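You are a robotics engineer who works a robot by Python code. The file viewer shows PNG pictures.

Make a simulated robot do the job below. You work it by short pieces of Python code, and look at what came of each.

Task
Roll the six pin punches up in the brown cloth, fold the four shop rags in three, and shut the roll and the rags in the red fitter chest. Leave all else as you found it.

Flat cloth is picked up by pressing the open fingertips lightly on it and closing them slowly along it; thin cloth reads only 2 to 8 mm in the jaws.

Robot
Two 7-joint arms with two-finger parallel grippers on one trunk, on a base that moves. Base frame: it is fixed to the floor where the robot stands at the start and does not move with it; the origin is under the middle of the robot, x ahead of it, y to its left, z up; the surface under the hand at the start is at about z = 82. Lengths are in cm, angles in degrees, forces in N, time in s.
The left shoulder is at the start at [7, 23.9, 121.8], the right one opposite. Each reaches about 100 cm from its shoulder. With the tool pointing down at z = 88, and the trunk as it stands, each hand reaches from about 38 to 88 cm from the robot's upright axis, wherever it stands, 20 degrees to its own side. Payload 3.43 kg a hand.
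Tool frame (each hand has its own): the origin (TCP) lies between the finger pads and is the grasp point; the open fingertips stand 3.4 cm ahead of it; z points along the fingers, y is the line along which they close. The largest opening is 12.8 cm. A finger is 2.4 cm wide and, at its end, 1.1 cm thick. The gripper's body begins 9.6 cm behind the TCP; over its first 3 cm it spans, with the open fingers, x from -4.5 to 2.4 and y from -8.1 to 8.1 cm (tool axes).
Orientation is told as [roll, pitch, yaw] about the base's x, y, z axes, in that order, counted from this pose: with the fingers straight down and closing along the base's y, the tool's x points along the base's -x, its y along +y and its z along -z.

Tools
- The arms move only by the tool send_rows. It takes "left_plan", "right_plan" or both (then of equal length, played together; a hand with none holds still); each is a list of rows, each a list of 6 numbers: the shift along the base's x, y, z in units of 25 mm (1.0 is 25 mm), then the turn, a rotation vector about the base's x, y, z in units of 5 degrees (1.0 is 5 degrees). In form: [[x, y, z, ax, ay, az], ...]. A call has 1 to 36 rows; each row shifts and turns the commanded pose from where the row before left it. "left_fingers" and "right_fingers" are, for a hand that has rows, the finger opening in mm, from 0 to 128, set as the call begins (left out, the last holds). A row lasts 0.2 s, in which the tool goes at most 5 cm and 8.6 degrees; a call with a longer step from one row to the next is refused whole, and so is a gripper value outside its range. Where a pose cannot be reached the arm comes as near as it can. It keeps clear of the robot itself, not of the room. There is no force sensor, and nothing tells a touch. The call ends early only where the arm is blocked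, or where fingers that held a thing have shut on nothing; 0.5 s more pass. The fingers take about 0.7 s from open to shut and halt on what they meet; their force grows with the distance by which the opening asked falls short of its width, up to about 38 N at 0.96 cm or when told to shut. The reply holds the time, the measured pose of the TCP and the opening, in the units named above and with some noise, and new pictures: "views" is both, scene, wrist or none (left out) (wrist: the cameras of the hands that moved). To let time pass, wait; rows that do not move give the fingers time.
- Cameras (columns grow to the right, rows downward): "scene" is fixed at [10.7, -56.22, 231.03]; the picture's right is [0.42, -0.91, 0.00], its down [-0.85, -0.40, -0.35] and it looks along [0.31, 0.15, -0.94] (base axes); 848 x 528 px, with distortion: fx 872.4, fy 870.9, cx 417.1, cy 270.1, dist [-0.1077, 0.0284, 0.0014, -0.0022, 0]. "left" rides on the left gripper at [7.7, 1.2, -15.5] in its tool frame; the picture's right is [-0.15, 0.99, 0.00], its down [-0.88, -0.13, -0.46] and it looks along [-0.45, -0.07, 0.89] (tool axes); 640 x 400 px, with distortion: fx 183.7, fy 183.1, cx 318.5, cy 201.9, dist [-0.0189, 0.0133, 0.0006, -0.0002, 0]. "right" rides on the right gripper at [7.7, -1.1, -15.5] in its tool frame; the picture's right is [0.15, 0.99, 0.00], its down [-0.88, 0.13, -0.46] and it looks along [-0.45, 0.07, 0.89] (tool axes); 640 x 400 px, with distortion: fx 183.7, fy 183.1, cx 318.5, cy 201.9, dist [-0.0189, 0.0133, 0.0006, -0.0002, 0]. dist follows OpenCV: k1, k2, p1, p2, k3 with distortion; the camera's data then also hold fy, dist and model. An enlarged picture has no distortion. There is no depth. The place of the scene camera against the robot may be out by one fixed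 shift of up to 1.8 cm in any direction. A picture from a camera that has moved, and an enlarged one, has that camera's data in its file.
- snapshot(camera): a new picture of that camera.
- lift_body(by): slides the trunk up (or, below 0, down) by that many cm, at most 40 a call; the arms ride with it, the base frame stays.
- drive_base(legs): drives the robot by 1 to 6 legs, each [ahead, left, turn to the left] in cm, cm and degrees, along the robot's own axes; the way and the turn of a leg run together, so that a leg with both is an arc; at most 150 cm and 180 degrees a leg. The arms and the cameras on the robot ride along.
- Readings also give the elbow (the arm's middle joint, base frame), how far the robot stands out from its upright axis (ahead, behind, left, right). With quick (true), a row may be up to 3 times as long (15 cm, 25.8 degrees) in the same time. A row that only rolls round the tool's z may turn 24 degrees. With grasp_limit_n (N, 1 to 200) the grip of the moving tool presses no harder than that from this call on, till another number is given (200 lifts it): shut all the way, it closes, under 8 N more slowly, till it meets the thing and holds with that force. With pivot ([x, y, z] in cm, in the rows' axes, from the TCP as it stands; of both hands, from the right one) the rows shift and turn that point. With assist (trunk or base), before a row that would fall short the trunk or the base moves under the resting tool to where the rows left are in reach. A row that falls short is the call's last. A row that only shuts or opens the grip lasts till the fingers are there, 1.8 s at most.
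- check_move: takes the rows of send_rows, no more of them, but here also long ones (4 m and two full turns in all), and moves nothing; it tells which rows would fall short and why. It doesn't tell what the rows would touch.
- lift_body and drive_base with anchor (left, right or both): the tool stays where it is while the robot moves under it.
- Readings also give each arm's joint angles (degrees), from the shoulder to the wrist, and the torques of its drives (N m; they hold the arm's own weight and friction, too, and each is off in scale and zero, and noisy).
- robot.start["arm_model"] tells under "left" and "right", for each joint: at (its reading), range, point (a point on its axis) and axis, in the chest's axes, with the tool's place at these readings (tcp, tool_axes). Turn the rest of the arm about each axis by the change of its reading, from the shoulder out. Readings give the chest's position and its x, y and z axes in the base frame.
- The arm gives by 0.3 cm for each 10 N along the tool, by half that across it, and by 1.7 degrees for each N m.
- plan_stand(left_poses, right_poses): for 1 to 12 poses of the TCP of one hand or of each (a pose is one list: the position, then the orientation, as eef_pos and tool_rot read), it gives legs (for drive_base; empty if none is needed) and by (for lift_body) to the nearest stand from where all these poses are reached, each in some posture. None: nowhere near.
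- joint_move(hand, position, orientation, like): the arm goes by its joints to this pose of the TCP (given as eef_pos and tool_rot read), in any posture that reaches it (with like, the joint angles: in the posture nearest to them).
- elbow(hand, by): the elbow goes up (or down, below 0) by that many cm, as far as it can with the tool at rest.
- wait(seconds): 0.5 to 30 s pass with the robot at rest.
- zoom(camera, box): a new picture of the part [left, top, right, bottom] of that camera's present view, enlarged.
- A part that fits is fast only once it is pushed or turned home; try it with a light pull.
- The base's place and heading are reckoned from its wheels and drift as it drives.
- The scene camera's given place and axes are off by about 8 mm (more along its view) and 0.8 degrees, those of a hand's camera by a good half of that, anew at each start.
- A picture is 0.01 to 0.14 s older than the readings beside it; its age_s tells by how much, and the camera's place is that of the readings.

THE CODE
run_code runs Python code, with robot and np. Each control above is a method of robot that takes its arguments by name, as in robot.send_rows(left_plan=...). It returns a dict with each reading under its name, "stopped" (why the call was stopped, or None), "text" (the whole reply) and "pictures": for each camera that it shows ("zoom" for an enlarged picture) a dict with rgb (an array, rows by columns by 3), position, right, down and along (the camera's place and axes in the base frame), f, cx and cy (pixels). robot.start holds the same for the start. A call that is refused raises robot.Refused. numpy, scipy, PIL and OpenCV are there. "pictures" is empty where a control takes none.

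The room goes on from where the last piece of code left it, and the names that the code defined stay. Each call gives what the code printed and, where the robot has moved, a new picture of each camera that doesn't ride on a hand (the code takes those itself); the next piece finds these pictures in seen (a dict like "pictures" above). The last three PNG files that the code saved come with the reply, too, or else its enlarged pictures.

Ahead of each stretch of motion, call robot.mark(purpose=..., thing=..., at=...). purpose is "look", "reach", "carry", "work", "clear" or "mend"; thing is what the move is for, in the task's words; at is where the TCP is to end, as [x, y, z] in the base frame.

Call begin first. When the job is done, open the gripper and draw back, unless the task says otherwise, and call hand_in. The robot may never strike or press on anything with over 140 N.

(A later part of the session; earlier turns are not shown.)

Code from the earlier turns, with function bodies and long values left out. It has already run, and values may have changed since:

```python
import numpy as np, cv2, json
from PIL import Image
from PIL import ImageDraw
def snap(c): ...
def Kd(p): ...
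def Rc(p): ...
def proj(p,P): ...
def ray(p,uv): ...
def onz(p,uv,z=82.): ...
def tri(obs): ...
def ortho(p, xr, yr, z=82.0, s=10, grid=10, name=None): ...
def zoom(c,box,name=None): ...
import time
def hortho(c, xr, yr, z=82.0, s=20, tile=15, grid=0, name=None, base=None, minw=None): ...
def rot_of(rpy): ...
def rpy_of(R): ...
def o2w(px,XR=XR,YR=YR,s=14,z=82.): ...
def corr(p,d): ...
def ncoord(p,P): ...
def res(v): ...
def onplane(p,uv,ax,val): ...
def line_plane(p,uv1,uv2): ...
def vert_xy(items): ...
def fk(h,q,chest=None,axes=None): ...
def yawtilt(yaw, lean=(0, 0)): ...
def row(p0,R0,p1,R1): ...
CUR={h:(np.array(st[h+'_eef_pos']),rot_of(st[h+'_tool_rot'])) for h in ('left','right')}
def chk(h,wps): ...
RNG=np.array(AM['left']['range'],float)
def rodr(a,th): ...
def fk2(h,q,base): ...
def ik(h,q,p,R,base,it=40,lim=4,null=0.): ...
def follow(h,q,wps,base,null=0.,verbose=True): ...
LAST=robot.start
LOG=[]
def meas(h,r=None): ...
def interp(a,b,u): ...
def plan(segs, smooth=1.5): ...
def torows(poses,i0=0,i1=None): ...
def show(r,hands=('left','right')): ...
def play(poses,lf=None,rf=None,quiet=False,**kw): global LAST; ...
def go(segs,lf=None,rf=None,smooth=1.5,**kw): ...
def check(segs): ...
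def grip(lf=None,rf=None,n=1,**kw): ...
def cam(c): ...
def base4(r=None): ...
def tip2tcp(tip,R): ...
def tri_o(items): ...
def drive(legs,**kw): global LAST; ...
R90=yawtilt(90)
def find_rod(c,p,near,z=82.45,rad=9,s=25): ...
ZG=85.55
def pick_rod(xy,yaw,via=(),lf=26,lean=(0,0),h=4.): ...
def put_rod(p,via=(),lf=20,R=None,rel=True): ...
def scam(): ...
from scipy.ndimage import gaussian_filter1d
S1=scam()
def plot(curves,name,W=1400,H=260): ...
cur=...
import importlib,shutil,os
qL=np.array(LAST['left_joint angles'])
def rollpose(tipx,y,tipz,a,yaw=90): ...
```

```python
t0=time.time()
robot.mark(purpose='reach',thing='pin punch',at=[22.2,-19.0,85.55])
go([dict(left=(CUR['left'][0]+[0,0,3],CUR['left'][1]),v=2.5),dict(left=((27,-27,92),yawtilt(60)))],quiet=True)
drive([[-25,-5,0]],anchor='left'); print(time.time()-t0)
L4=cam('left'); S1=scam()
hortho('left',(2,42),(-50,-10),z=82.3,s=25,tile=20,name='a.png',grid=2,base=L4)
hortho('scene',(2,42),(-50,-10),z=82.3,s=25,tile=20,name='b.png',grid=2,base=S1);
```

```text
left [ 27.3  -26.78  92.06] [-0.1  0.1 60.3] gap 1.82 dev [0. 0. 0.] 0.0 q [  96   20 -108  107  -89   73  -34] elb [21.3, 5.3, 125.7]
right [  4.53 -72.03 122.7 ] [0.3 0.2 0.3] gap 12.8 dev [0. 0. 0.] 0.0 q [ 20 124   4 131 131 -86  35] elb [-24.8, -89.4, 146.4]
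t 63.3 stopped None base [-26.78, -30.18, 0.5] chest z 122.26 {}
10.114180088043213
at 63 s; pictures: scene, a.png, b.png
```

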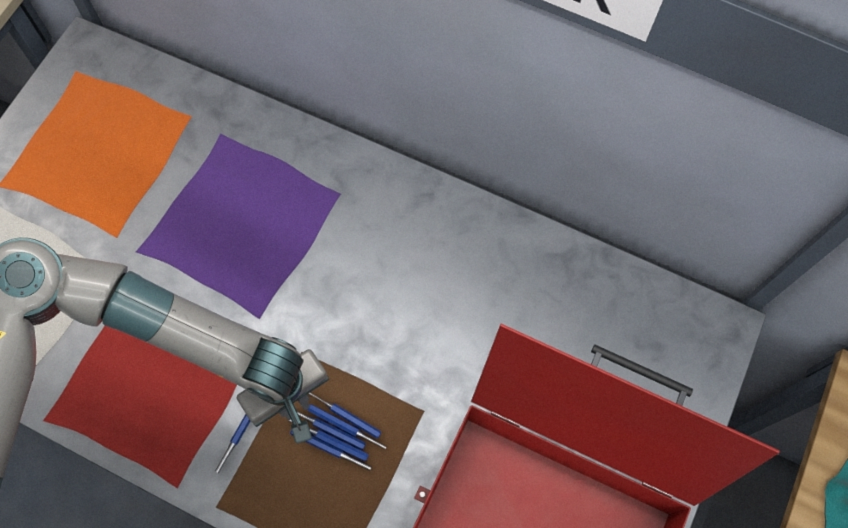

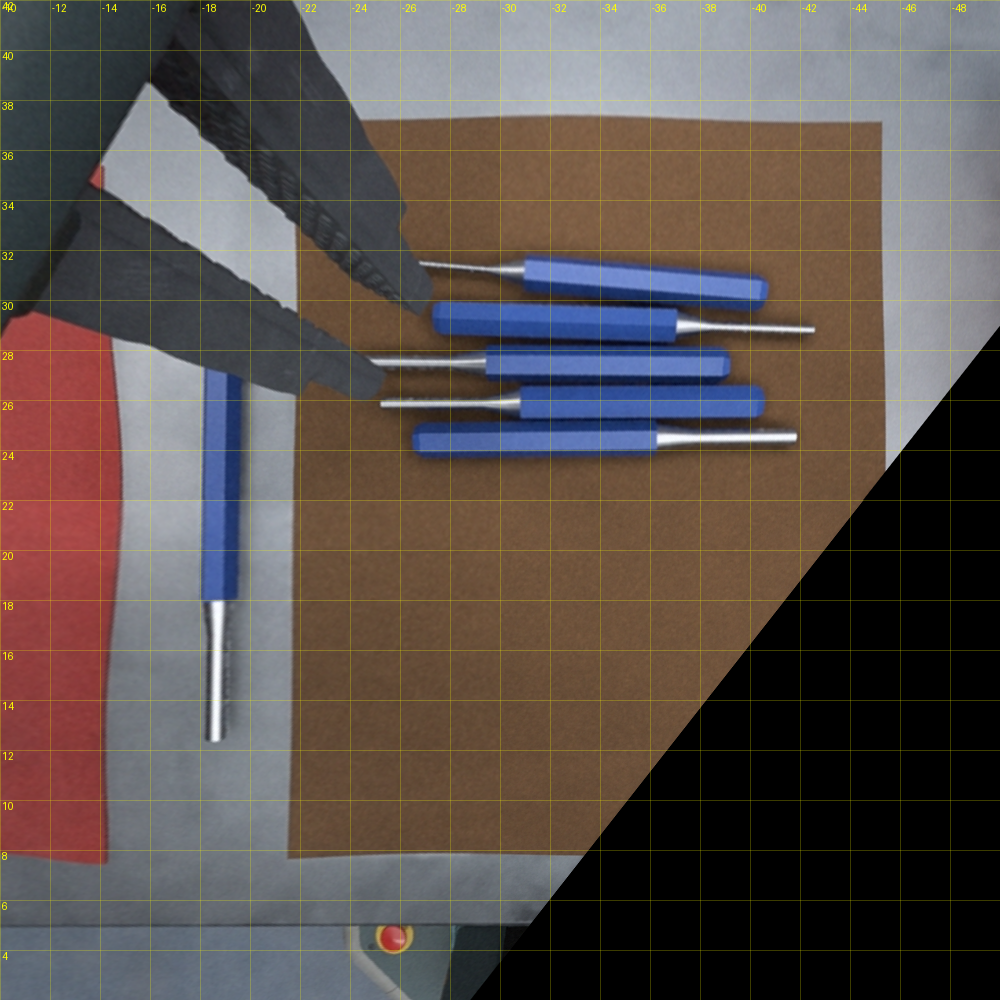

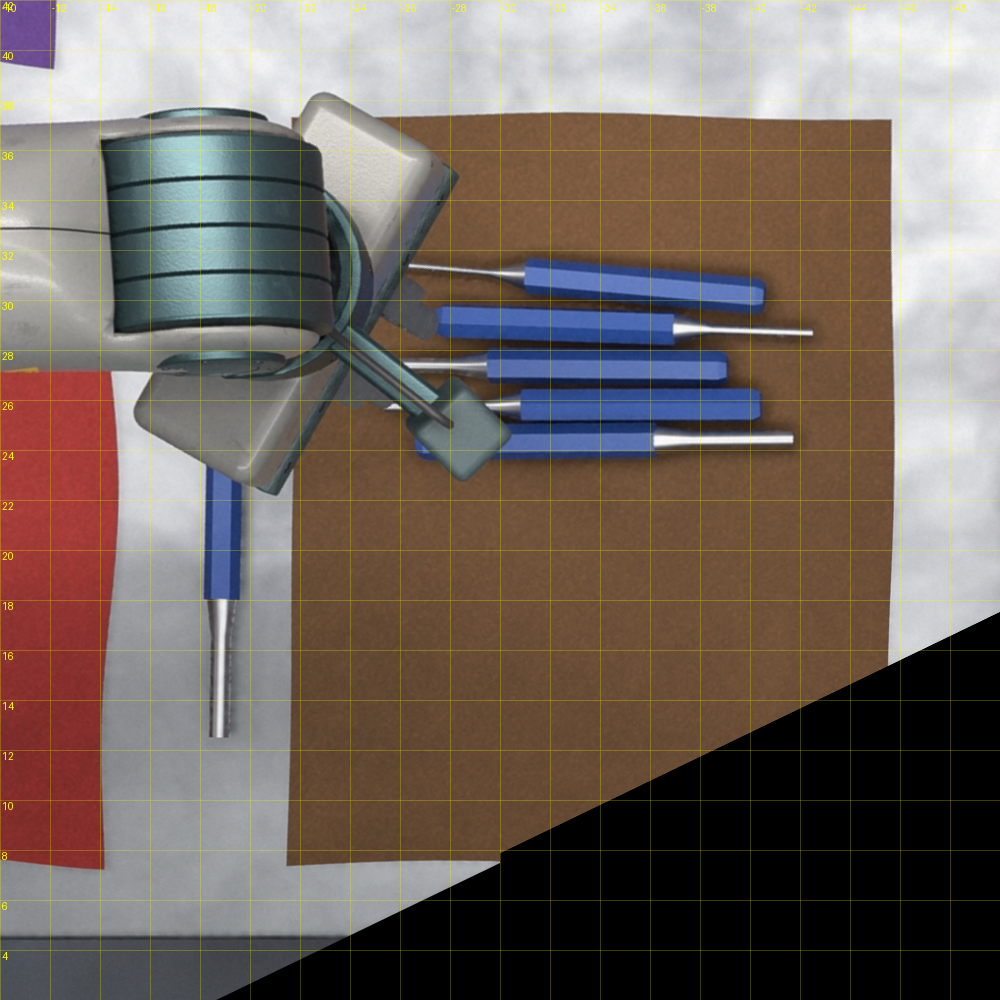

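```python
R=yawtilt(-1); g=np.array([22.1,-18.82,ZG])
robot.mark(purpose='reach',thing='pin punch',at=[float(x) for x in g])
go([dict(left=(g+[0,0,3.5],R)),dict(left=(g+[0,0,1.2],R),v=2.2),dict(left=(g,R),v=1.2)],lf=26,quiet=True)
r=grip(lf=0); assert 1.05<r['left_finger_gap']<1.5
put_rod((21.85,-32.3,85.75),lf=18)
zoom('left',[250,100,390,250],'a.png');
```

```text
left [ 22.13 -18.83  85.58] [-0.1  0.2 -1. ] gap 1.33 dev [ 0.03 -0.01  0.03] 0.2 q [  92   30 -115  118 -100   68  -91] elb [18.8, 12.4, 122.3]
t 67.1 stopped None base [-26.78, -30.17, 0.5] chest z 122.55 {"left joints allow a turn about the tool's z of": [80.0, -270.0]}
left [ 21.87 -32.34  85.74] [ 0.  0. 90.] gap 1.31 dev [ 0.02 -0.04 -0.01] 0.0 q [  88   12 -108  109  -98   73    8] elb [22.5, 0.1, 119.7]
t 71.0 stopped None base [-26.78, -30.17, 0.5] chest z 121.82 {"left joints allow a turn about the tool's z of": [180.0, -180.0]}
at 72 s; pictures: scene, a.png
```

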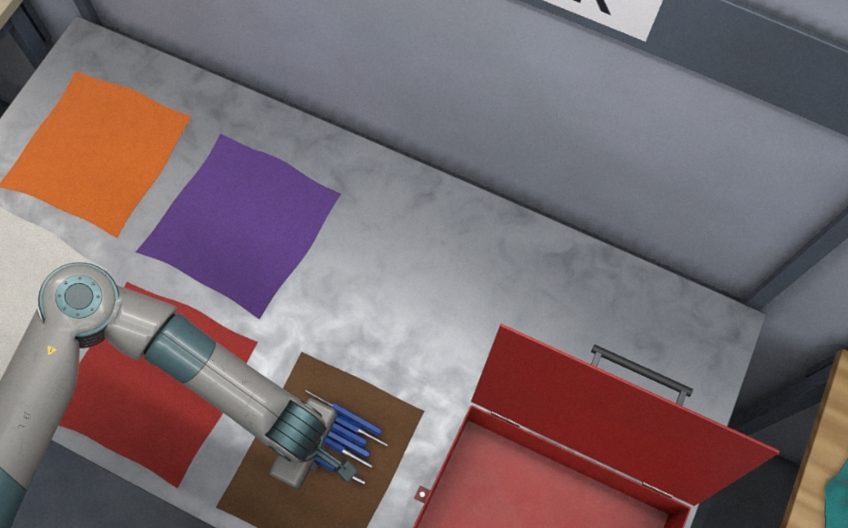

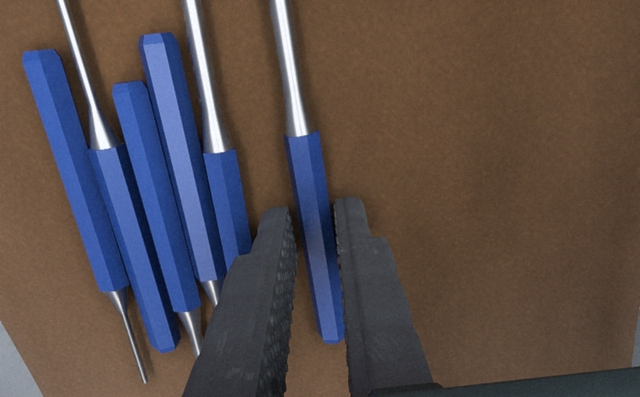

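```python
qR=np.array(LAST['right_joint angles']); qL=np.array(LAST['left_joint angles']); B=base4()
W=[((22,-50,100),yawtilt(60)),((34.8,-42.5,90),R90),((34.8,-42.5,85.3),R90),((16,-42.5,85.3),R90)]
check([dict(right=w,left=((w[0][0],-22,w[0][2]),R90)) for w in W])
follow('right',qR,W,B,null=.2)
rng=np.random.default_rng(0); sols=[]
for k in range(60):
    q0=rng.uniform(RNG[:,0]*.8,RNG[:,1]*.8); q0[3]=90
    q,ep,er,P=ik('right',q0,(25,-45,95),R90,B,it=60,null=.3)
    if ep<.1 and er<.5 and not any(abs(q-s).max()<25 for s in sols): sols.append(q); print(np.round(q),np.round(P[3]))
```

```text
right hand would fall short: row 2, 3, 4 (row 2: joint 1, 2 at its end (1 is at the shoulder); short by 11.2 cm and 19.0 degrees; the last pose is in reach with the trunk moved by -5.0 cm; with assist the robot looks for a place from which the rows are in reach)
[ 22. -50. 100.] q [-57. 142.  49. 126. 102. -61.  16.] err 0.0 0.0 elbow [ 11. -78. 140.] wrist [ 22. -50. 124.]
[ 34.8 -42.5  90. ] q [-57. 142.  37. 120.  91. -33. -16.] err 10.2 19.7 elbow [ 11. -79. 139.] wrist [ 25. -55. 119.]
[ 34.8 -42.5  85.3] q [-57. 142.  32. 121.  86. -28. -12.] err 13.0 20.5 elbow [ 11. -79. 139.] wrist [ 24. -57. 116.]
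[ 16.  -42.5  85.3] q [-57. 142.  29. 138.  77. -30.   2.] err 9.2 15.0 elbow [ 11. -79. 139.] wrist [ 14. -55. 115.]
[ 119.   27. -135.  119.  -78.   52.  168.] [ 16. -71. 139.]
[ 92.  38. -98. 119.  88. -83.  -9.] [ 16. -78. 123.]
[  66.   35.  -64.  119. -102.  109.  168.] [ 15. -76. 108.]
at 72 s; pictures: scene
```

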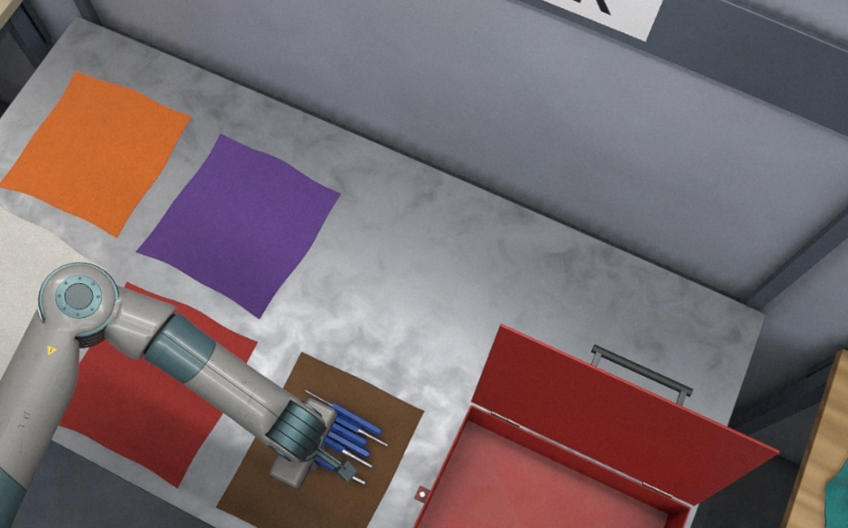

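```python
tgt=np.array([24,-50,100.])
qT,ep,er,P=ik('right',[92,38,-98,119,88,-83,-9],tgt,R90,B,it=60,null=.3); print(np.round(qT),ep,er)
for u in np.linspace(0,1,9):
    T,Rt,P,A=fk2('right',qR+(qT-qR)*u,B); print(np.round(T),np.round(Rt[:,2],1),'elbow',np.round(P[3]),'wrist',np.round(P[5]))
```

```text
[ 98.  46. -98. 122.  94. -85. -14.] 4.5178051534864355e-06 2.8790826526249207e-05
[  5. -72. 123.] [ 0.  0. -1.] elbow [-25. -89. 146.] wrist [  4. -72. 147.]
[  6. -74. 119.] [ 0.   0.1 -1. ] elbow [-25. -93. 139.] wrist [  5. -77. 142.]
[  8. -74. 114.] [ 0.1  0.3 -1. ] elbow [-23. -96. 132.] wrist [  6. -80. 137.]
[ 11. -72. 110.] [ 0.   0.4 -0.9] elbow [-19. -97. 125.] wrist [ 10. -80. 132.]
[ 14. -68. 106.] [-0.   0.4 -0.9] elbow [-13. -97. 121.] wrist [ 14. -77. 128.]
[ 17. -63. 103.] [-0.1  0.4 -0.9] elbow [ -6. -95. 119.] wrist [ 18. -72. 125.]
[ 20. -57. 102.] [-0.1  0.3 -0.9] elbow [  1. -92. 119.] wrist [ 21. -65. 124.]
[ 22. -53. 100.] [-0.1  0.2 -1. ] elbow [  8. -87. 122.] wrist [ 23. -57. 124.]
[ 24. -50. 100.] [-0.  0. -1.] elbow [ 13. -82. 126.] wrist [ 24. -50. 124.]
at 72 s; pictures: none, as the robot has not moved
```

```python
gl=np.array([34.8,-24.5,85.3]); gr=np.array([34.8,-42.5,85.3])
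robot.mark(purpose='reach',thing='brown cloth',at=[float(x) for x in gl])
go([dict(left=(CUR['left'][0]+[0,0,3.5],R90),v=2.5),dict(left=(gl+[0,0,4],R90))],quiet=True)
robot.mark(purpose='reach',thing='brown cloth',at=[float(x) for x in gr])
qT,ep,er,P=ik('right',[92,38,-98,119,88,-83,-9],(26,-48,100),R90,B,it=60,null=.15)
r=robot.joint_move(hand='right',position=[26,-48,100],orientation=[0,0,90],like=[float(x) for x in qT]); LAST=r; CUR['right']=meas('right'); show(r)
check([dict(right=(gr+[0,0,4],R90),left=(gl+[0,0,4],R90)),dict(right=(gr,R90),left=(gl,R90)),dict(right=(gr+[-10,0,8],R90),left=(gl+[-10,0,8],R90)),dict(right=(gr+[-20,0,0],R90),left=(gl+[-20,0,0],R90))]);
```

```text
left [ 34.85 -24.53  89.25] [ 0.1  0.  90. ] gap 1.82 dev [ 0.05 -0.03 -0.05] 0.1 q [  91   20 -106   93  -90   75  -18] elb [21.4, 5.5, 121.9]
right [ 26.01 -48.04  99.97] [ 0.2 -0.2 89.9] gap 12.8 dev [0. 0. 0.] 0.0 q [ 97  41 -95 118  94 -87 -14] elb [14.5, -79.9, 125.5]
t 78.8 stopped None base [-26.78, -30.17, 0.5] chest z 121.75 {}
every row is in reach
at 79 s; pictures: scene
```

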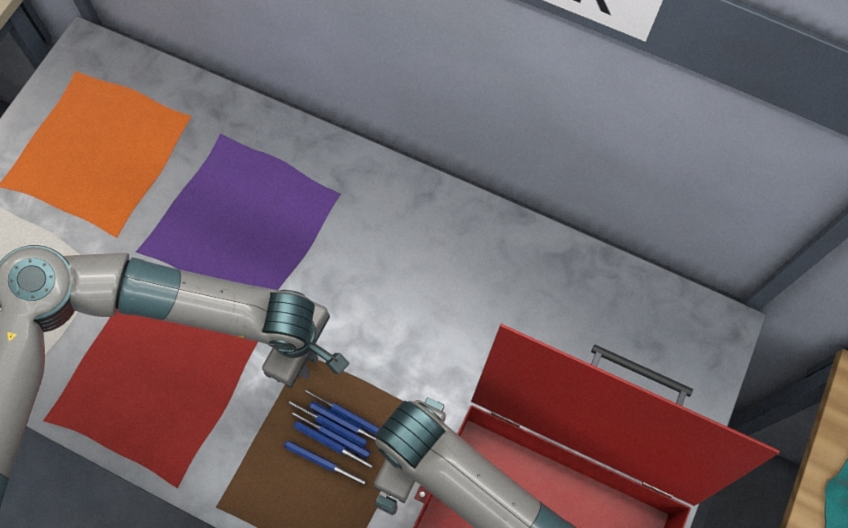

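```python
def tq(r=None): 
    r=r or LAST; return {h:np.array(r[h+'_joint torques']) for h in ('left','right')}
robot.mark(purpose='reach',thing='brown cloth',at=[float(x) for x in gr])
r=go([dict(right=(gr+[0,0,4],R90)),dict(right=(gr+[0,0,1.],R90),left=(gl+[0,0,1.],R90),v=2.2),dict(right=(gr,R90),left=(gl,R90),v=.7)],lf=36,rf=36)
print(tq())
zoom('left',[220,90,420,215],'a.png');zoom('right',[220,90,420,215],'b.png');
```

```text
left [ 34.8  -24.52  85.51] [-0.1  0.  90. ] gap 3.62 dev [-0.   -0.02  0.21] 0.1 q [  88   19 -107   91  -92   72  -18] elb [21.5, 5.1, 119.6]
right [ 34.74 -42.4   85.53] [-0.3  0.3 89.9] gap 3.58 dev [-0.06  0.1   0.23] 0.4 q [  84   28 -100   96   83  -78  -21] elb [19.2, -71.6, 117.1]
t 80.7 stopped None base [-26.78, -30.17, 0.5] chest z 121.81 {"left joints allow a turn about the tool's z of": [150.0, -190.0], "right joints allow a turn about the tool's z of": [190.0, -150.0]}
{'left': array([24.94,  0.32,  8.26,  0.1 ,  0.2 ,  0.05,  0.08]), 'right': array([23.8 , -0.35,  7.14,  0.14,  0.15,  0.08, -0.1 ])}
at 81 s; pictures: scene, a.png, b.png
```

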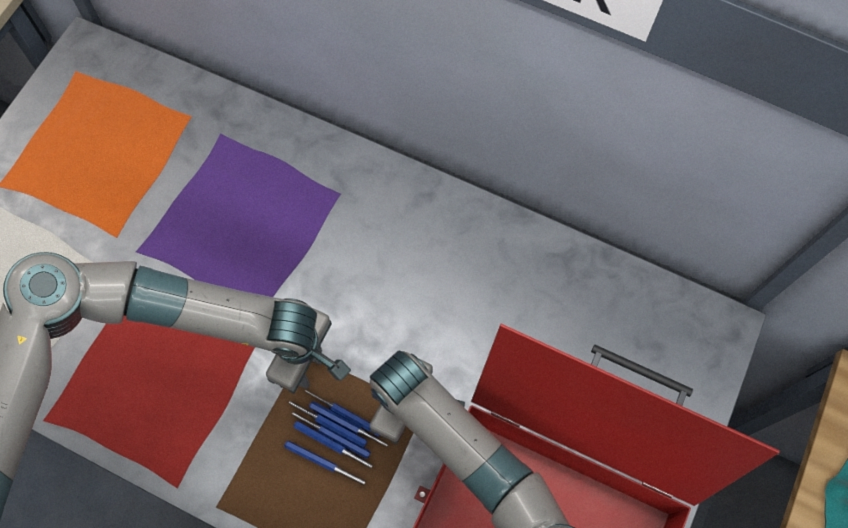

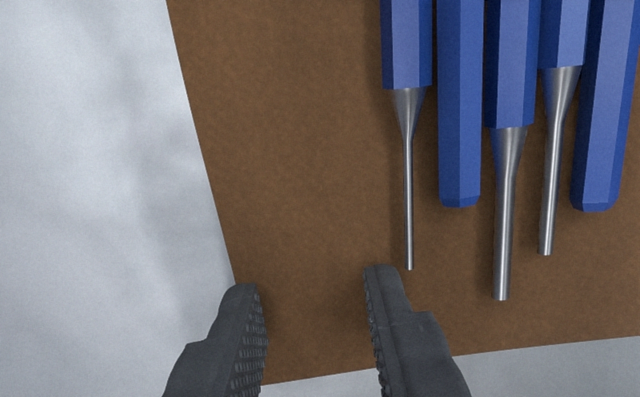

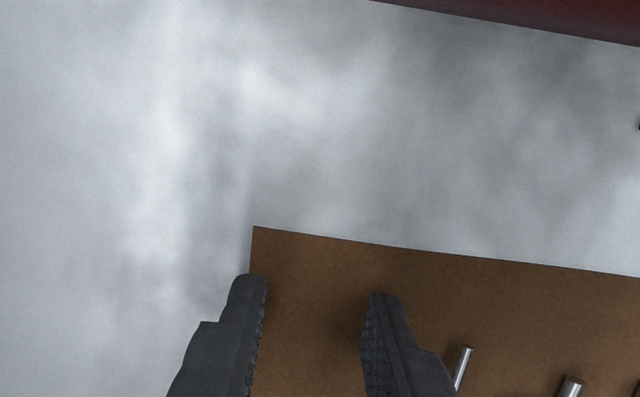

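```python
def gravfeat(h,r):
    T,Rt,P,A=fk2(h,r[h+'_joint angles'],(0,0,0))
    pts=[P[3],P[5],T]; first=[3,5,7]   # point masses: elbow, wrist, tcp
    F=np.zeros((7,3))
    for k,(pt,n) in enumerate(zip(pts,first)):
        for j in range(n): F[j,k]=A[j]@np.cross((pt-P[j])/100,[0,0,1.])
    return F
X=[];Y=[]
for r in [robot.start]+LOG[:-1]:
    X.append(gravfeat('left',r)[:4]);Y.append(np.array(r['left_joint torques'])[:4])
X=np.array(X);Y=np.array(Y)
A_=np.concatenate([X,np.tile(np.eye(4),(len(X),1,1))],2).reshape(-1,7); w=np.linalg.lstsq(A_,Y.ravel(),rcond=None)[0]; print(w,np.std((A_@w-Y.ravel()).reshape(-1,4),0))
GW=w
def fz(h,r=None):
    r=r or LAST; F=gravfeat(h,r)[:4]; e=np.array(r[h+'_joint torques'])[:4]-F@GW[:3]-(GW[3:] if h=='left' else 0)
    return -(F[:,2]@e)/(F[:,2]@F[:,2])
print('left',np.round([fz('left',r) for r in LOG],1)); print('right',np.round([fz('right',r) for r in LOG[-8:]],1))
r=robot.snapshot(camera='scene'); print([k for k in r]); 
```

```text
[39.64 17.67  6.46 -1.7   0.3   0.11 -0.46] [0.39 0.54 0.48 0.33]
left [-0.7  0.5 -0.  -1.1 -1.8 -1.2 -0.7 -0.2  0.5 -1.  -0.   0.4  0.3  3.   2.8 -0.2  0.6 -0.2 -0.7  0.1 -0.4  1.9 -1.1 -0.5 -1.4  0.8  1.3 -0.8 -0.9  0.2  5.1]
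right [1.7 1.7 1.7 3.3 3.2 3.  0.9 8.4]
['stopped', 'text', 'taken', 'pictures']
at 81 s; pictures: none, as the robot has not moved
```

```python
robot.mark(purpose='work',thing='brown cloth',at=[float(x) for x in gl])
r=grip(lf=0,rf=0,grasp_limit_n=7)
print(fz('left'),fz('right'))
zoom('left',[220,90,420,215],'a.png');zoom('right',[220,110,420,235],'b.png');
```

```text
left [ 34.81 -24.6   85.53] [-0.1  0.2 89.8] gap 0.23 dev [ 0.01 -0.1   0.23] 0.3 q [  88   19 -107   91  -92   72  -18] elb [21.5, 5.1, 119.5]
right [ 34.76 -42.37  85.53] [-0.3  0.2 90. ] gap 0.22 dev [-0.04  0.13  0.23] 0.4 q [  84   28 -100   96   83  -78  -21] elb [19.3, -71.6, 117.0]
t 83.3 stopped None base [-26.78, -30.17, 0.5] chest z 121.79 {"left joints allow a turn about the tool's z of": [150.0, -190.0], "right joints allow a turn about the tool's z of": [190.0, -150.0]}
6.1627096437634 7.891642077737872
at 83 s; pictures: scene, a.png, b.png
```

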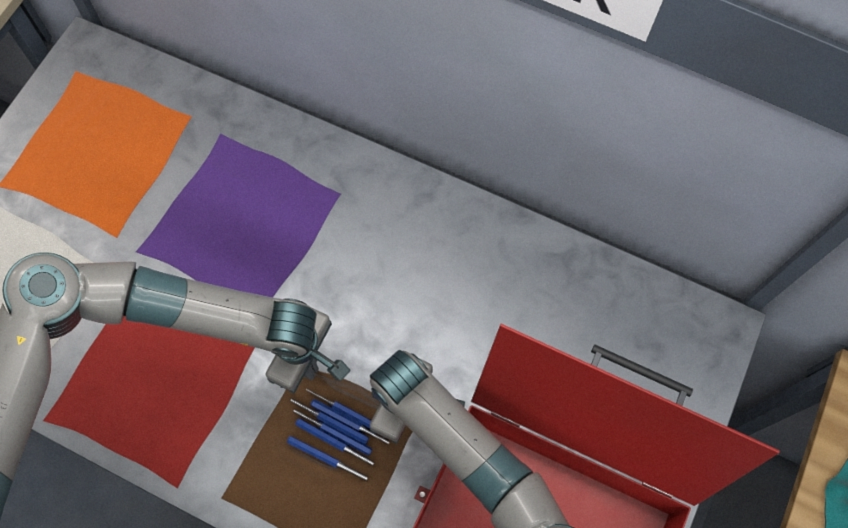

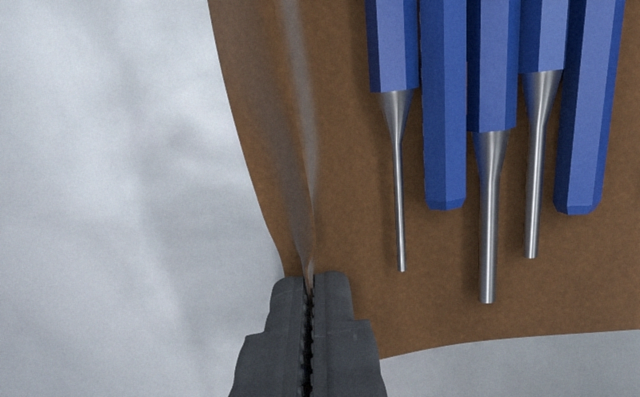

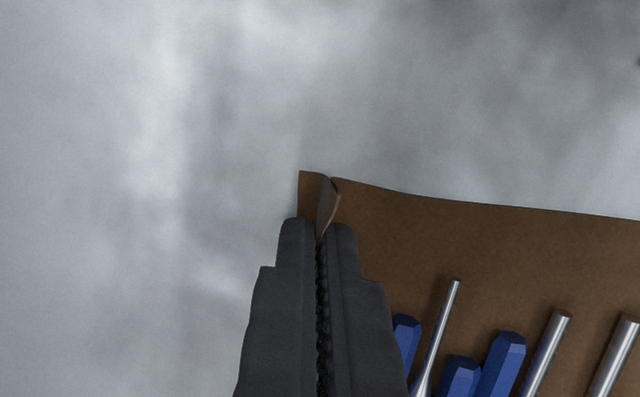

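```python
def two(x,z,a,yl,yr,**kw):
    return dict(left=rollpose(x,yl,z,a),right=rollpose(x,yr,z,a),**kw)
yl,yr=-24.45,-42.55
segs=[two(34.3,84.2,3,yl,yr,v=1.),two(32,86.6,10,yl,yr,v=1.1),two(27,87.2,22,yl,yr,v=1.1),two(21.5,86,32,yl,yr,v=1.0)]
check(segs)
robot.mark(purpose='work',thing='brown cloth',at=[float(x) for x in segs[-1]['left'][0]])
r=go(segs,lf=0,rf=0,grasp_limit_n=20,smooth=2)
zoom('left',[180,0,500,200],'a.png');zoom('right',[160,90,480,290],'b.png');zoom('scene',[210,340,450,490],'c.png');
```

```text
every row is in reach
left [ 19.75 -24.5   88.84] [-31.9   0.2  89.8] gap 0.23 dev [ 0.05 -0.05 -0.04] 0.3 q [  90   17 -116  138 -137   91   37] elb [21.8, 3.9, 120.1]
right [ 19.71 -42.49  88.95] [-32.1   0.   90. ] gap 0.23 dev [0.01 0.06 0.07] 0.1 q [  82   31 -109  143   37  -96   25] elb [17.9, -73.8, 115.1]
t 87.8 stopped None base [-26.78, -30.17, 0.5] chest z 121.78 {"left joints allow a turn about the tool's z of": [240.0, -160.0], "right joints allow a turn about the tool's z of": [180.0, -230.0]}
at 88 s; pictures: scene, a.png, b.png, c.png
```

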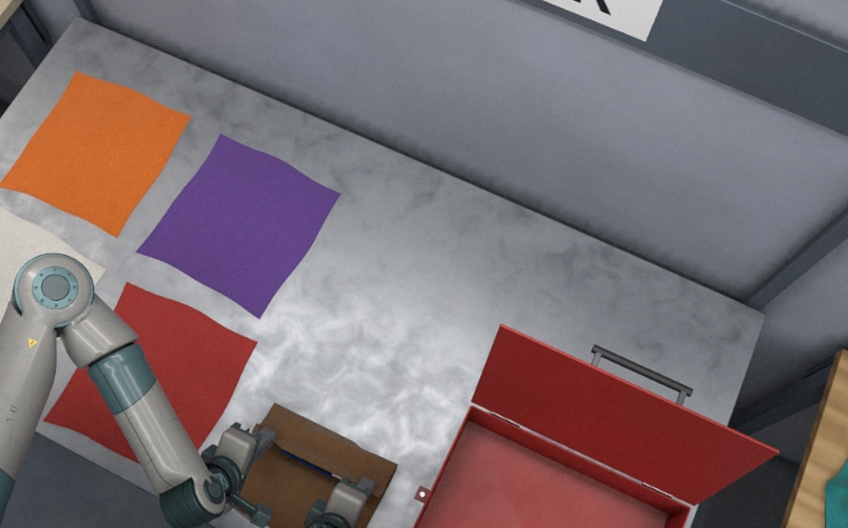

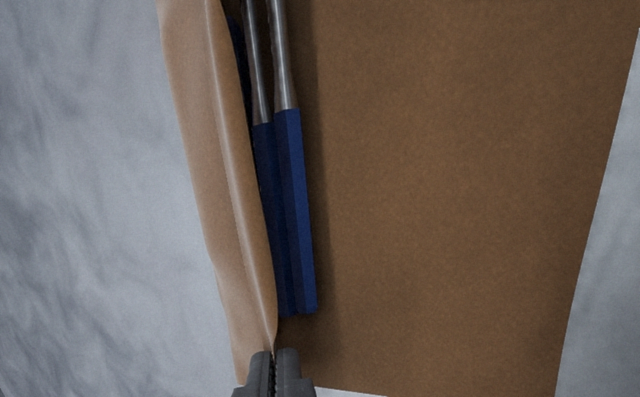

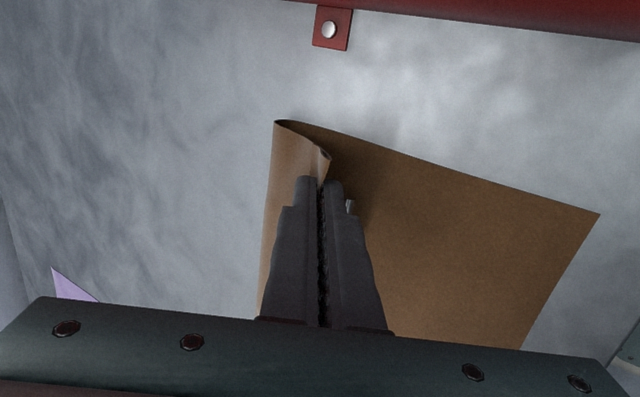

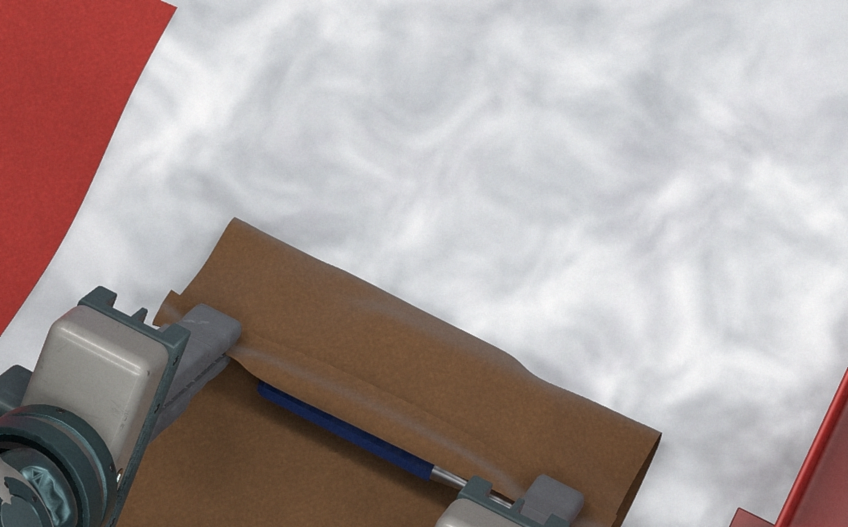

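```python
S1=scam();L5=cam('left');R5=cam('right')
hortho('scene',(4,34),(-50,-16),z=83,s=30,tile=17,name='a.png',grid=2,base=S1)
hortho('left',(4,34),(-50,-16),z=82.6,s=30,tile=17,name='b.png',grid=2,base=L5)
Zr=zoom('right',[270,130,380,200],'c.png')
```

```text
at 94 s; pictures: a.png, b.png, c.png
```

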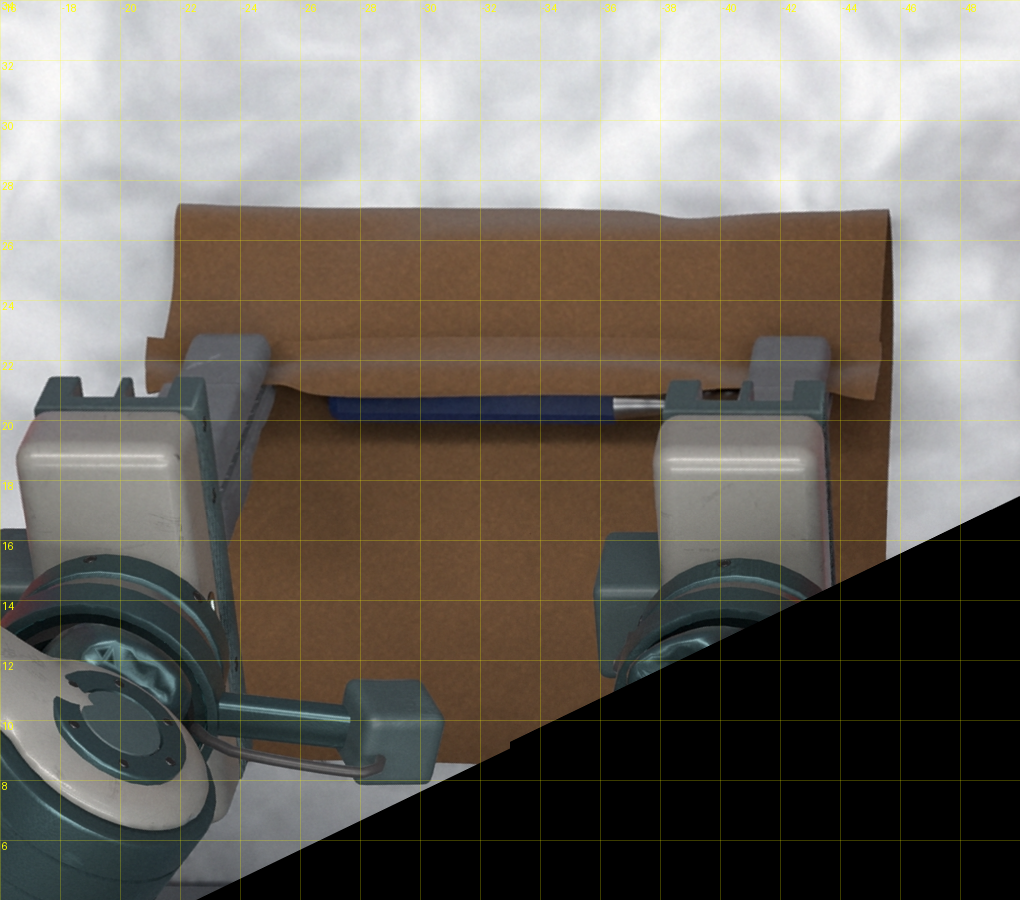

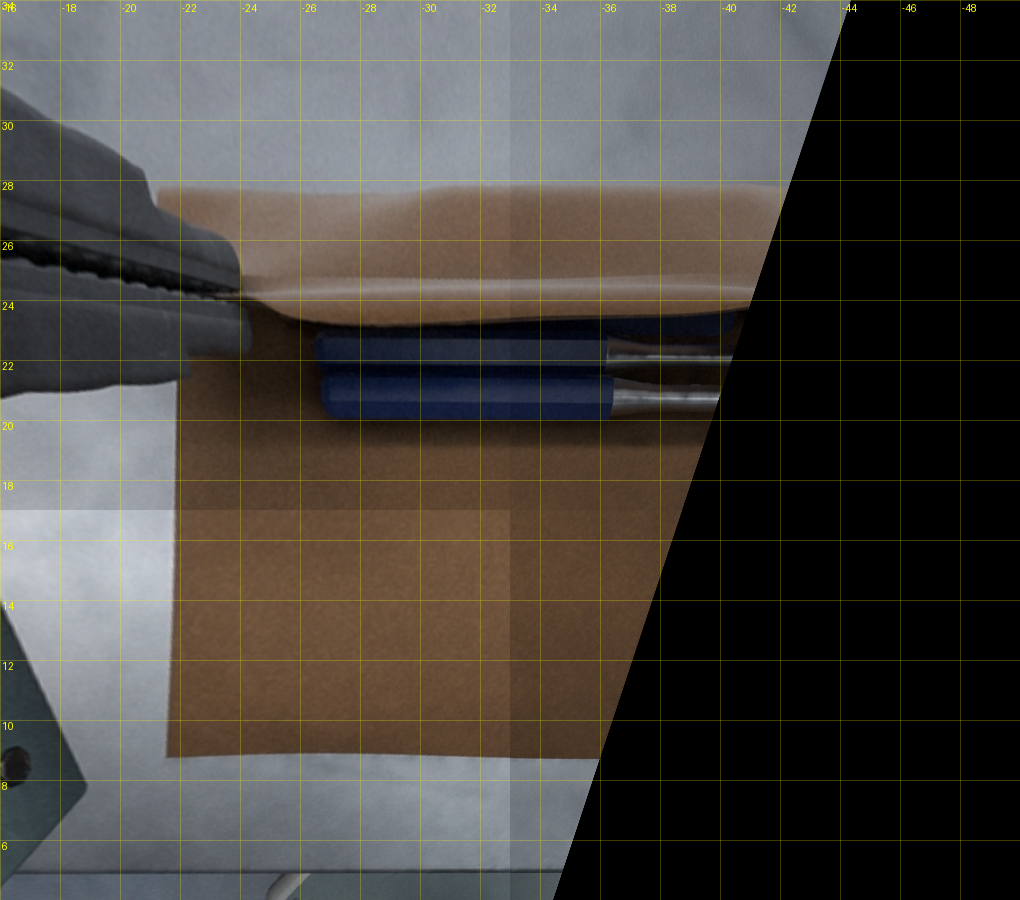

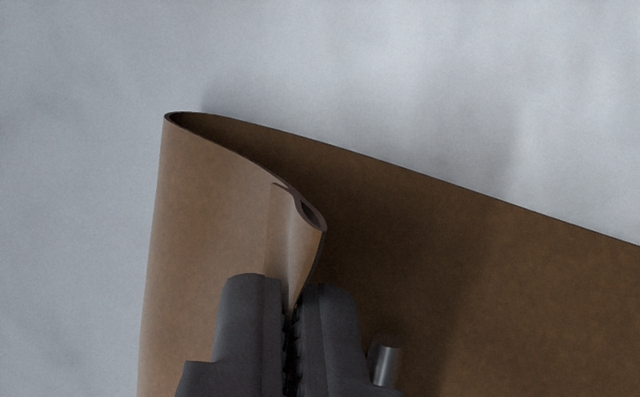

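```python
sim_src=r'''
import numpy as np, copy
from PIL import Image, ImageDraw
class Sim:
    def __init__(s,nodes,rods,mu_t=.5,mu_cc=.5,mu_cr=.5,mu_rr=.2,mu_pad=1.,mu_back=.8,B=.02,mur=.03):
        s.x=np.array(nodes,float); s.N=len(s.x); s.l=np.linalg.norm(np.diff(s.x,axis=0),axis=1); s.l[:]=s.l.mean()
        s.r=np.array(rods,float); s.v=np.zeros_like(s.x); s.rv=np.zeros_like(s.r); s.w=np.zeros(6); s.B=B; s.mur=mur; s.murr=mu_rr
        # finger outline (u outward from pad, w up the finger), skin radius .12
        s.F=np.array([[.12,9],[.12,.12],[.55,.12],[.9,.45],[1.0,2.1],[1.5,2.3],[2.,9]]); nf=len(s.F); s.nf=nf
        s.g=np.array([[0,30,0,5.],[0,30,0,5.]]); s.gv=np.zeros((2,4)); s.lim=[8.,8.]; s.f=np.zeros((2,3)); s.zc=np.zeros(2)
        N=s.N; s.nP=N+6+4*nf+2
        s.rad=np.r_[np.full(N,.07),np.full(6,.69),np.full(4*nf,.12),0,0]
        s.typ=np.r_[np.zeros(N),np.ones(6),np.full(4*nf,2),3,3].astype(int)
        a=list(range(N-1))+[N+6+k*nf+i for k in range(4) for i in range(nf-1)]+[s.nP-2]
        s.sa=np.array(a); s.sb=s.sa+1; st=s.typ[s.sa]; M=np.zeros((s.nP,len(a)))
        pad=np.zeros(s.nP,bool)
        for k in range(4): pad[N+6+k*nf:N+6+k*nf+2]=True
        for i in range(s.nP):
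            for j in range(len(a)):
                t=(s.typ[i],st[j])
                if t==(0,0): M[i,j]=mu_cc if (i<j-1 or i>j+2) else 0
                elif t==(1,0): M[i,j]=mu_cr
                elif t==(0,3): M[i,j]=mu_t
                elif t==(1,3): M[i,j]=.3
                elif t in((0,2),(1,2)): M[i,j]=mu_pad if pad[a[j]] else mu_back
                elif t==(2,0): M[i,j]=mu_pad if pad[i] else mu_back
        s.M=M; s.br=np.zeros_like(M); s.brr=np.zeros(15); s.ii,s.jj=np.triu_indices(6,1); s.k=0; s.Pp=None; s.shots=[]
    def fingers(s):
        out=[]
        for k,(x,z,a,g) in enumerate(s.g):
            a=np.radians(a); up=np.array([-np.sin(a),np.cos(a)]); u=np.array([np.cos(a),np.sin(a)])
            for sg in(-1,1): out.append(np.array([x,z+s.zc[k]])+sg*(g/2+s.F[:,:1])*u+s.F[:,1:]*up)
        return np.concatenate(out)
    def step(s,dt):
        N=s.N; P=np.r_[s.x,s.r,s.fingers(),[[-50,0],[100,0]]]
        V=np.r_[s.v,s.rv,(P[N+6:]-s.Pp[N+6:])/dt if s.Pp is not None else np.zeros((s.nP-N-6,2))]; s.Pp=P
        if s.k%25==0:
            A=P[s.sa];D=P[s.sb]-A; d=P[:,None]-A; t=np.clip((d*D).sum(2)/(D*D).sum(1),0,1)
            ds=np.linalg.norm(d-t[...,None]*D,axis=2)-s.rad[:,None]-s.rad[s.sa]; m=(ds<.15)&(s.M>0); s.br*=m
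            s.I,s.J=np.nonzero(m); s.A=s.sa[s.J]; s.mu=s.M[s.I,s.J]; s.rs=s.rad[s.I]+s.rad[s.A]; s.isr=s.typ[s.I]==1; s.ri=np.where(s.isr,s.I-N,0); s.kk=np.where(s.typ[s.I]+s.typ[s.A]==0,40.,70.)
        s.k+=1; I,J,A=s.I,s.J,s.A
        D=P[A+1]-P[A]; d=P[I]-P[A]; t=np.clip((d*D).sum(1)/(D*D).sum(1),0,1)[:,None]; n=d-t*D; ds=np.sqrt((n*n).sum(1))+1e-9; n/=ds[:,None]
        tg=n[:,::-1]*[-1,1]; rel=V[I]-V[A]*(1-t)-V[A+1]*t
        pen=s.rs-ds; fn=np.maximum(0,s.kk*pen-.015*(rel*n).sum(1))*(pen>0)
        vt=(rel*tg).sum(1)-s.isr*s.w[s.ri]*.69; b=np.clip(s.br[I,J]-30*vt*dt,-s.mu*fn,s.mu*fn); s.br[I,J]=b; ft=np.clip(b-.01*vt,-s.mu*fn,s.mu*fn)
        f=n*fn[:,None]+tg*ft[:,None]; idx=np.r_[I,A,A+1]; ff=np.r_[f,-f*(1-t),-f*t]
        F=np.stack([np.bincount(idx,ff[:,0],s.nP),np.bincount(idx,ff[:,1],s.nP)],1)
        tq=np.bincount(s.ri,-ft*.69*s.isr,6); nr=np.bincount(s.ri,fn*s.isr,6)
        d=s.r[s.ii]-s.r[s.jj]; ds=np.sqrt((d*d).sum(1)); n=d/ds[:,None]; tg=n[:,::-1]*[-1,1]; rel=s.rv[s.ii]-s.rv[s.jj]
        fn=np.maximum(0,300*(1.38-ds)-.3*(rel*n).sum(1))*(ds<1.38); vt=(rel*tg).sum(1)-.69*(s.w[s.ii]+s.w[s.jj])
        s.brr=np.clip(s.brr-100*vt*dt,-s.murr*fn,s.murr*fn); f=n*fn[:,None]+tg*s.brr[:,None]
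        Fr=F[N:N+6]+np.stack([np.bincount(s.ii,f[:,c],6)-np.bincount(s.jj,f[:,c],6) for c in(0,1)],1); Fr[:,1]-=.93
        tq-=.69*(np.bincount(s.ii,s.brr,6)+np.bincount(s.jj,s.brr,6)); tq-=s.mur*nr*np.tanh(s.w*5)
        e=np.diff(s.x,axis=0); L=np.sqrt((e*e).sum(1)); u=e/L[:,None]; T=(150*(L-s.l)+.02*(np.diff(s.v,axis=0)*u).sum(1))[:,None]*u
        th=np.arctan2(u[:-1,0]*u[1:,1]-u[:-1,1]*u[1:,0],(u[:-1]*u[1:]).sum(1)); m=s.B/s.l[0]*2*np.tan(np.clip(th,-2.7,2.7)/2); mm=np.diff(np.r_[0,m,0])
        T-=(mm/L)[:,None]*(u[:,::-1]*[-1,1]); Fc=F[:N].copy(); Fc[:-1]+=T; Fc[1:]-=T; Fc[:,1]-=.18/N
        s.v+=dt*(Fc*100/.003-3*s.v); s.rv+=dt*(Fr*100/.095-2*s.rv); s.w+=dt*tq*100/(.095*.24)
        s.x=s.x+dt*s.v; s.r=s.r+dt*s.rv; s.th=th
        for k in(0,1):
            a=np.radians(s.g[k,2]); u=np.array([np.cos(a),np.sin(a)]); o=N+6+2*k*s.nf; f1=F[o:o+s.nf].sum(0); f2=F[o+s.nf:o+2*s.nf].sum(0)
            s.f[k]+=.02*(np.array([(f2-f1)@u/2,f1[0]+f2[0],f1[1]+f2[1]])-s.f[k]); s.zc[k]+=dt*10*(.03*s.f[k,2]-s.zc[k])
    def move(s,T,g0=None,g1=None,dt=1.5e-4,shots=1):
        a=s.g.copy(); b=a.copy(); n=int(T/dt)
        for k,g in enumerate((g0,g1)):
            if g is not None: b[k]=g
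        for i in range(1,n+1):
            c=a+(b-a)*i/n
            for k in(0,1):
                vmax=np.clip((s.f[k,0]-s.lim[k])*1.5,-15,3)*dt; c[k,3]=max(c[k,3],s.g[k,3]+vmax)
            s.g=c; s.step(dt)
            if shots and i%(n//shots)==0: s.shot()
    def put(s,k,g): s.g[k]=g; s.Pp=None; s.k=0
    def shot(s): s.shots.append((s.x.copy(),s.r.copy(),s.fingers().copy(),'f%.1f g%.1f z%.1f / f%.1f g%.1f'%(s.f[0,0],s.g[0,3],s.f[0,2],s.f[1,0],s.g[1,3])))
def draw(shots,name,cols=5,sc=17,x0=11,W=19,H=7.5):
    w,h=int(W*sc),int(H*sc); out=Image.new('RGB',(w*cols,h*((len(shots)-1)//cols+1)),'white')
    for k,(x,r,F,tx) in enumerate(shots):
        I=Image.new('RGB',(w,h),'white');D=ImageDraw.Draw(I); f=lambda P:[((p[0]-x0)*sc,h-6-p[1]*sc) for p in P]
        for j,Q in enumerate(F.reshape(4,-1,2)): D.polygon(f(Q),fill=(170,170,170) if j<2 else (150,220,150))
        for c in f(r): D.ellipse([c[0]-.69*sc,c[1]-.69*sc,c[0]+.69*sc,c[1]+.69*sc],outline='blue')
        D.line(f(x),fill=(160,70,0),width=2); e=f(x[:1])[0]; D.ellipse([e[0]-3,e[1]-3,e[0]+3,e[1]+3],fill='red')
        D.rectangle([0,0,w-1,h-1],outline='gray'); D.text((3,2),str(k)+' '+tx,fill='black'); out.paste(I,(w*(k%cols),h*(k//cols)))
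    out.save(name)
def poly(pts,L=29.8,N=56):
    pts=np.array(pts,float); d=np.r_[0,np.cumsum(np.linalg.norm(np.diff(pts,axis=0),axis=1))]; t=np.linspace(0,L,N)+d[-1]-L
    return np.c_[np.interp(t,d,pts[:,0]),np.interp(t,d,pts[:,1])]
'''
exec(sim_src)
import copy
def start(xb=26.3,**kw):
    arc=[(xb+.8*np.sin(a),.87+.8*np.cos(a)) for a in np.linspace(0,np.pi,9)]
    s=Sim(poly([(-5,1.67)]+arc+[(8.8,.07)]),[(xb-1.39*i,.84) for i in range(6)],**kw); return s
t0=time.time(); s=start(); s.move(.8)
s.put(0,[22.5,4,0,10.0]); s.move(.5,[22.5,.35,0,10.0]); s.move(1.5,[25.6,.35,0,3.4],shots=4); s.move(1.2,[24.3,1.6,55,3.4],shots=3)
s1=copy.deepcopy(s)
s.move(.4,[24.3,1.9,55,4.2]); s.move(1,[19.4,5.3,55,4.2],shots=3); s.move(.7,shots=2)
draw(s.shots,'a.png'); print(time.time()-t0)
```

```text
20.608961582183838
at 94 s; pictures: a.png
```

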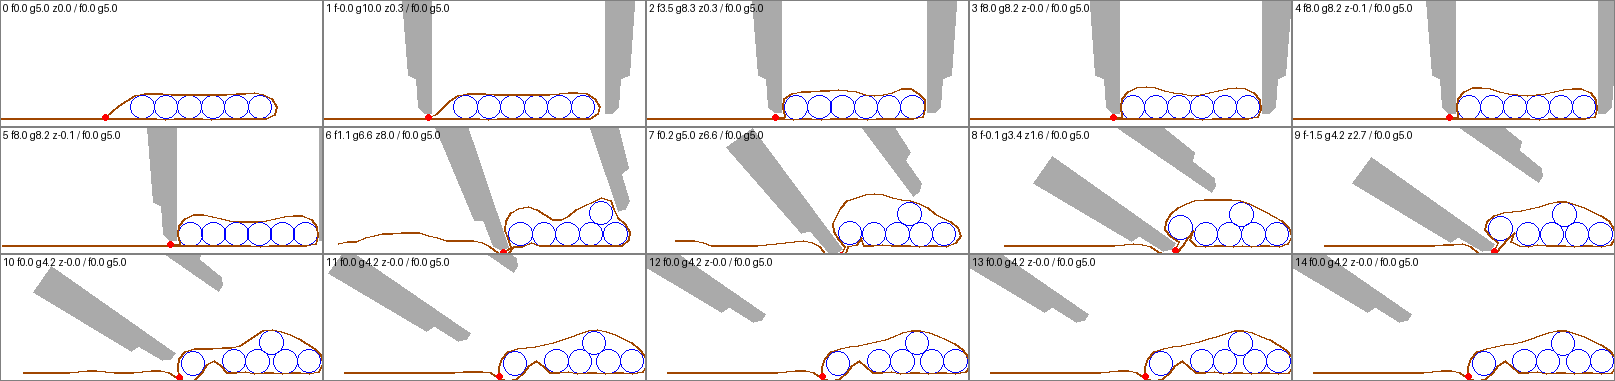

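```python
segs=[two(20.4,84.7,38,yl,yr,v=.8,w=3)]
check(segs+[two(17,88.5,30,yl,yr)])
robot.mark(purpose='work',thing='brown cloth',at=[float(x) for x in segs[-1]['left'][0]])
r=go(segs,lf=0,rf=0,quiet=True)
robot.mark(purpose='clear',thing='brown cloth',at=[15,-24,91])
grip(lf=18,rf=18,quiet=True)
zoom('right',[270,130,380,200],'a.png')
r=go([two(17.6,87.2,32,yl,yr,v=1.2,w=3),two(18,90,20,yl+1,yr,v=2,w=6)])
zoom('right',[220,100,420,225],'b.png');S1=scam()
hortho('scene',(4,34),(-50,-16),z=83,s=30,tile=17,name='c.png',grid=2,base=S1);
```

```text
right hand would fall short: row 1, 2 (row 1: joint 4 at its end (1 is at the shoulder); short by 1.0 cm and 3.0 degrees; the last pose is in reach with the trunk moved by 10.0 cm; with assist the robot looks for a place from which the rows are in reach)
left [ 17.61 -24.43  88.49] [-35.1  -0.1  89.9] gap 1.84 dev [ 0.77 -0.98 -4.7 ] 15.1 q [  87   15 -118  141 -141   98   42] elb [22.1, 2.0, 118.2]
right [ 18.8  -42.26  88.03] [-35.4   0.4  89.9] gap 1.84 dev [ 1.96  0.29 -5.16] 15.4 q [  79   30 -112  144   31 -100   28] elb [18.2, -72.5, 113.2]
t 101.1 stopped None base [-26.78, -30.17, 0.5] chest z 121.77 {'right hand out of reach, approached as far as the arm can': 'row 2 (row 2: joint 4 at its end (1 is at the shoulder); short by 1.2 cm and 1.0 degrees)', "left joints allow a turn about the tool's z of": [250.0, -150.0], "right joints allow a turn about the tool's z of": [180.0, -230.0]}
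at 101 s; pictures: scene, a.png, b.png, c.png
```

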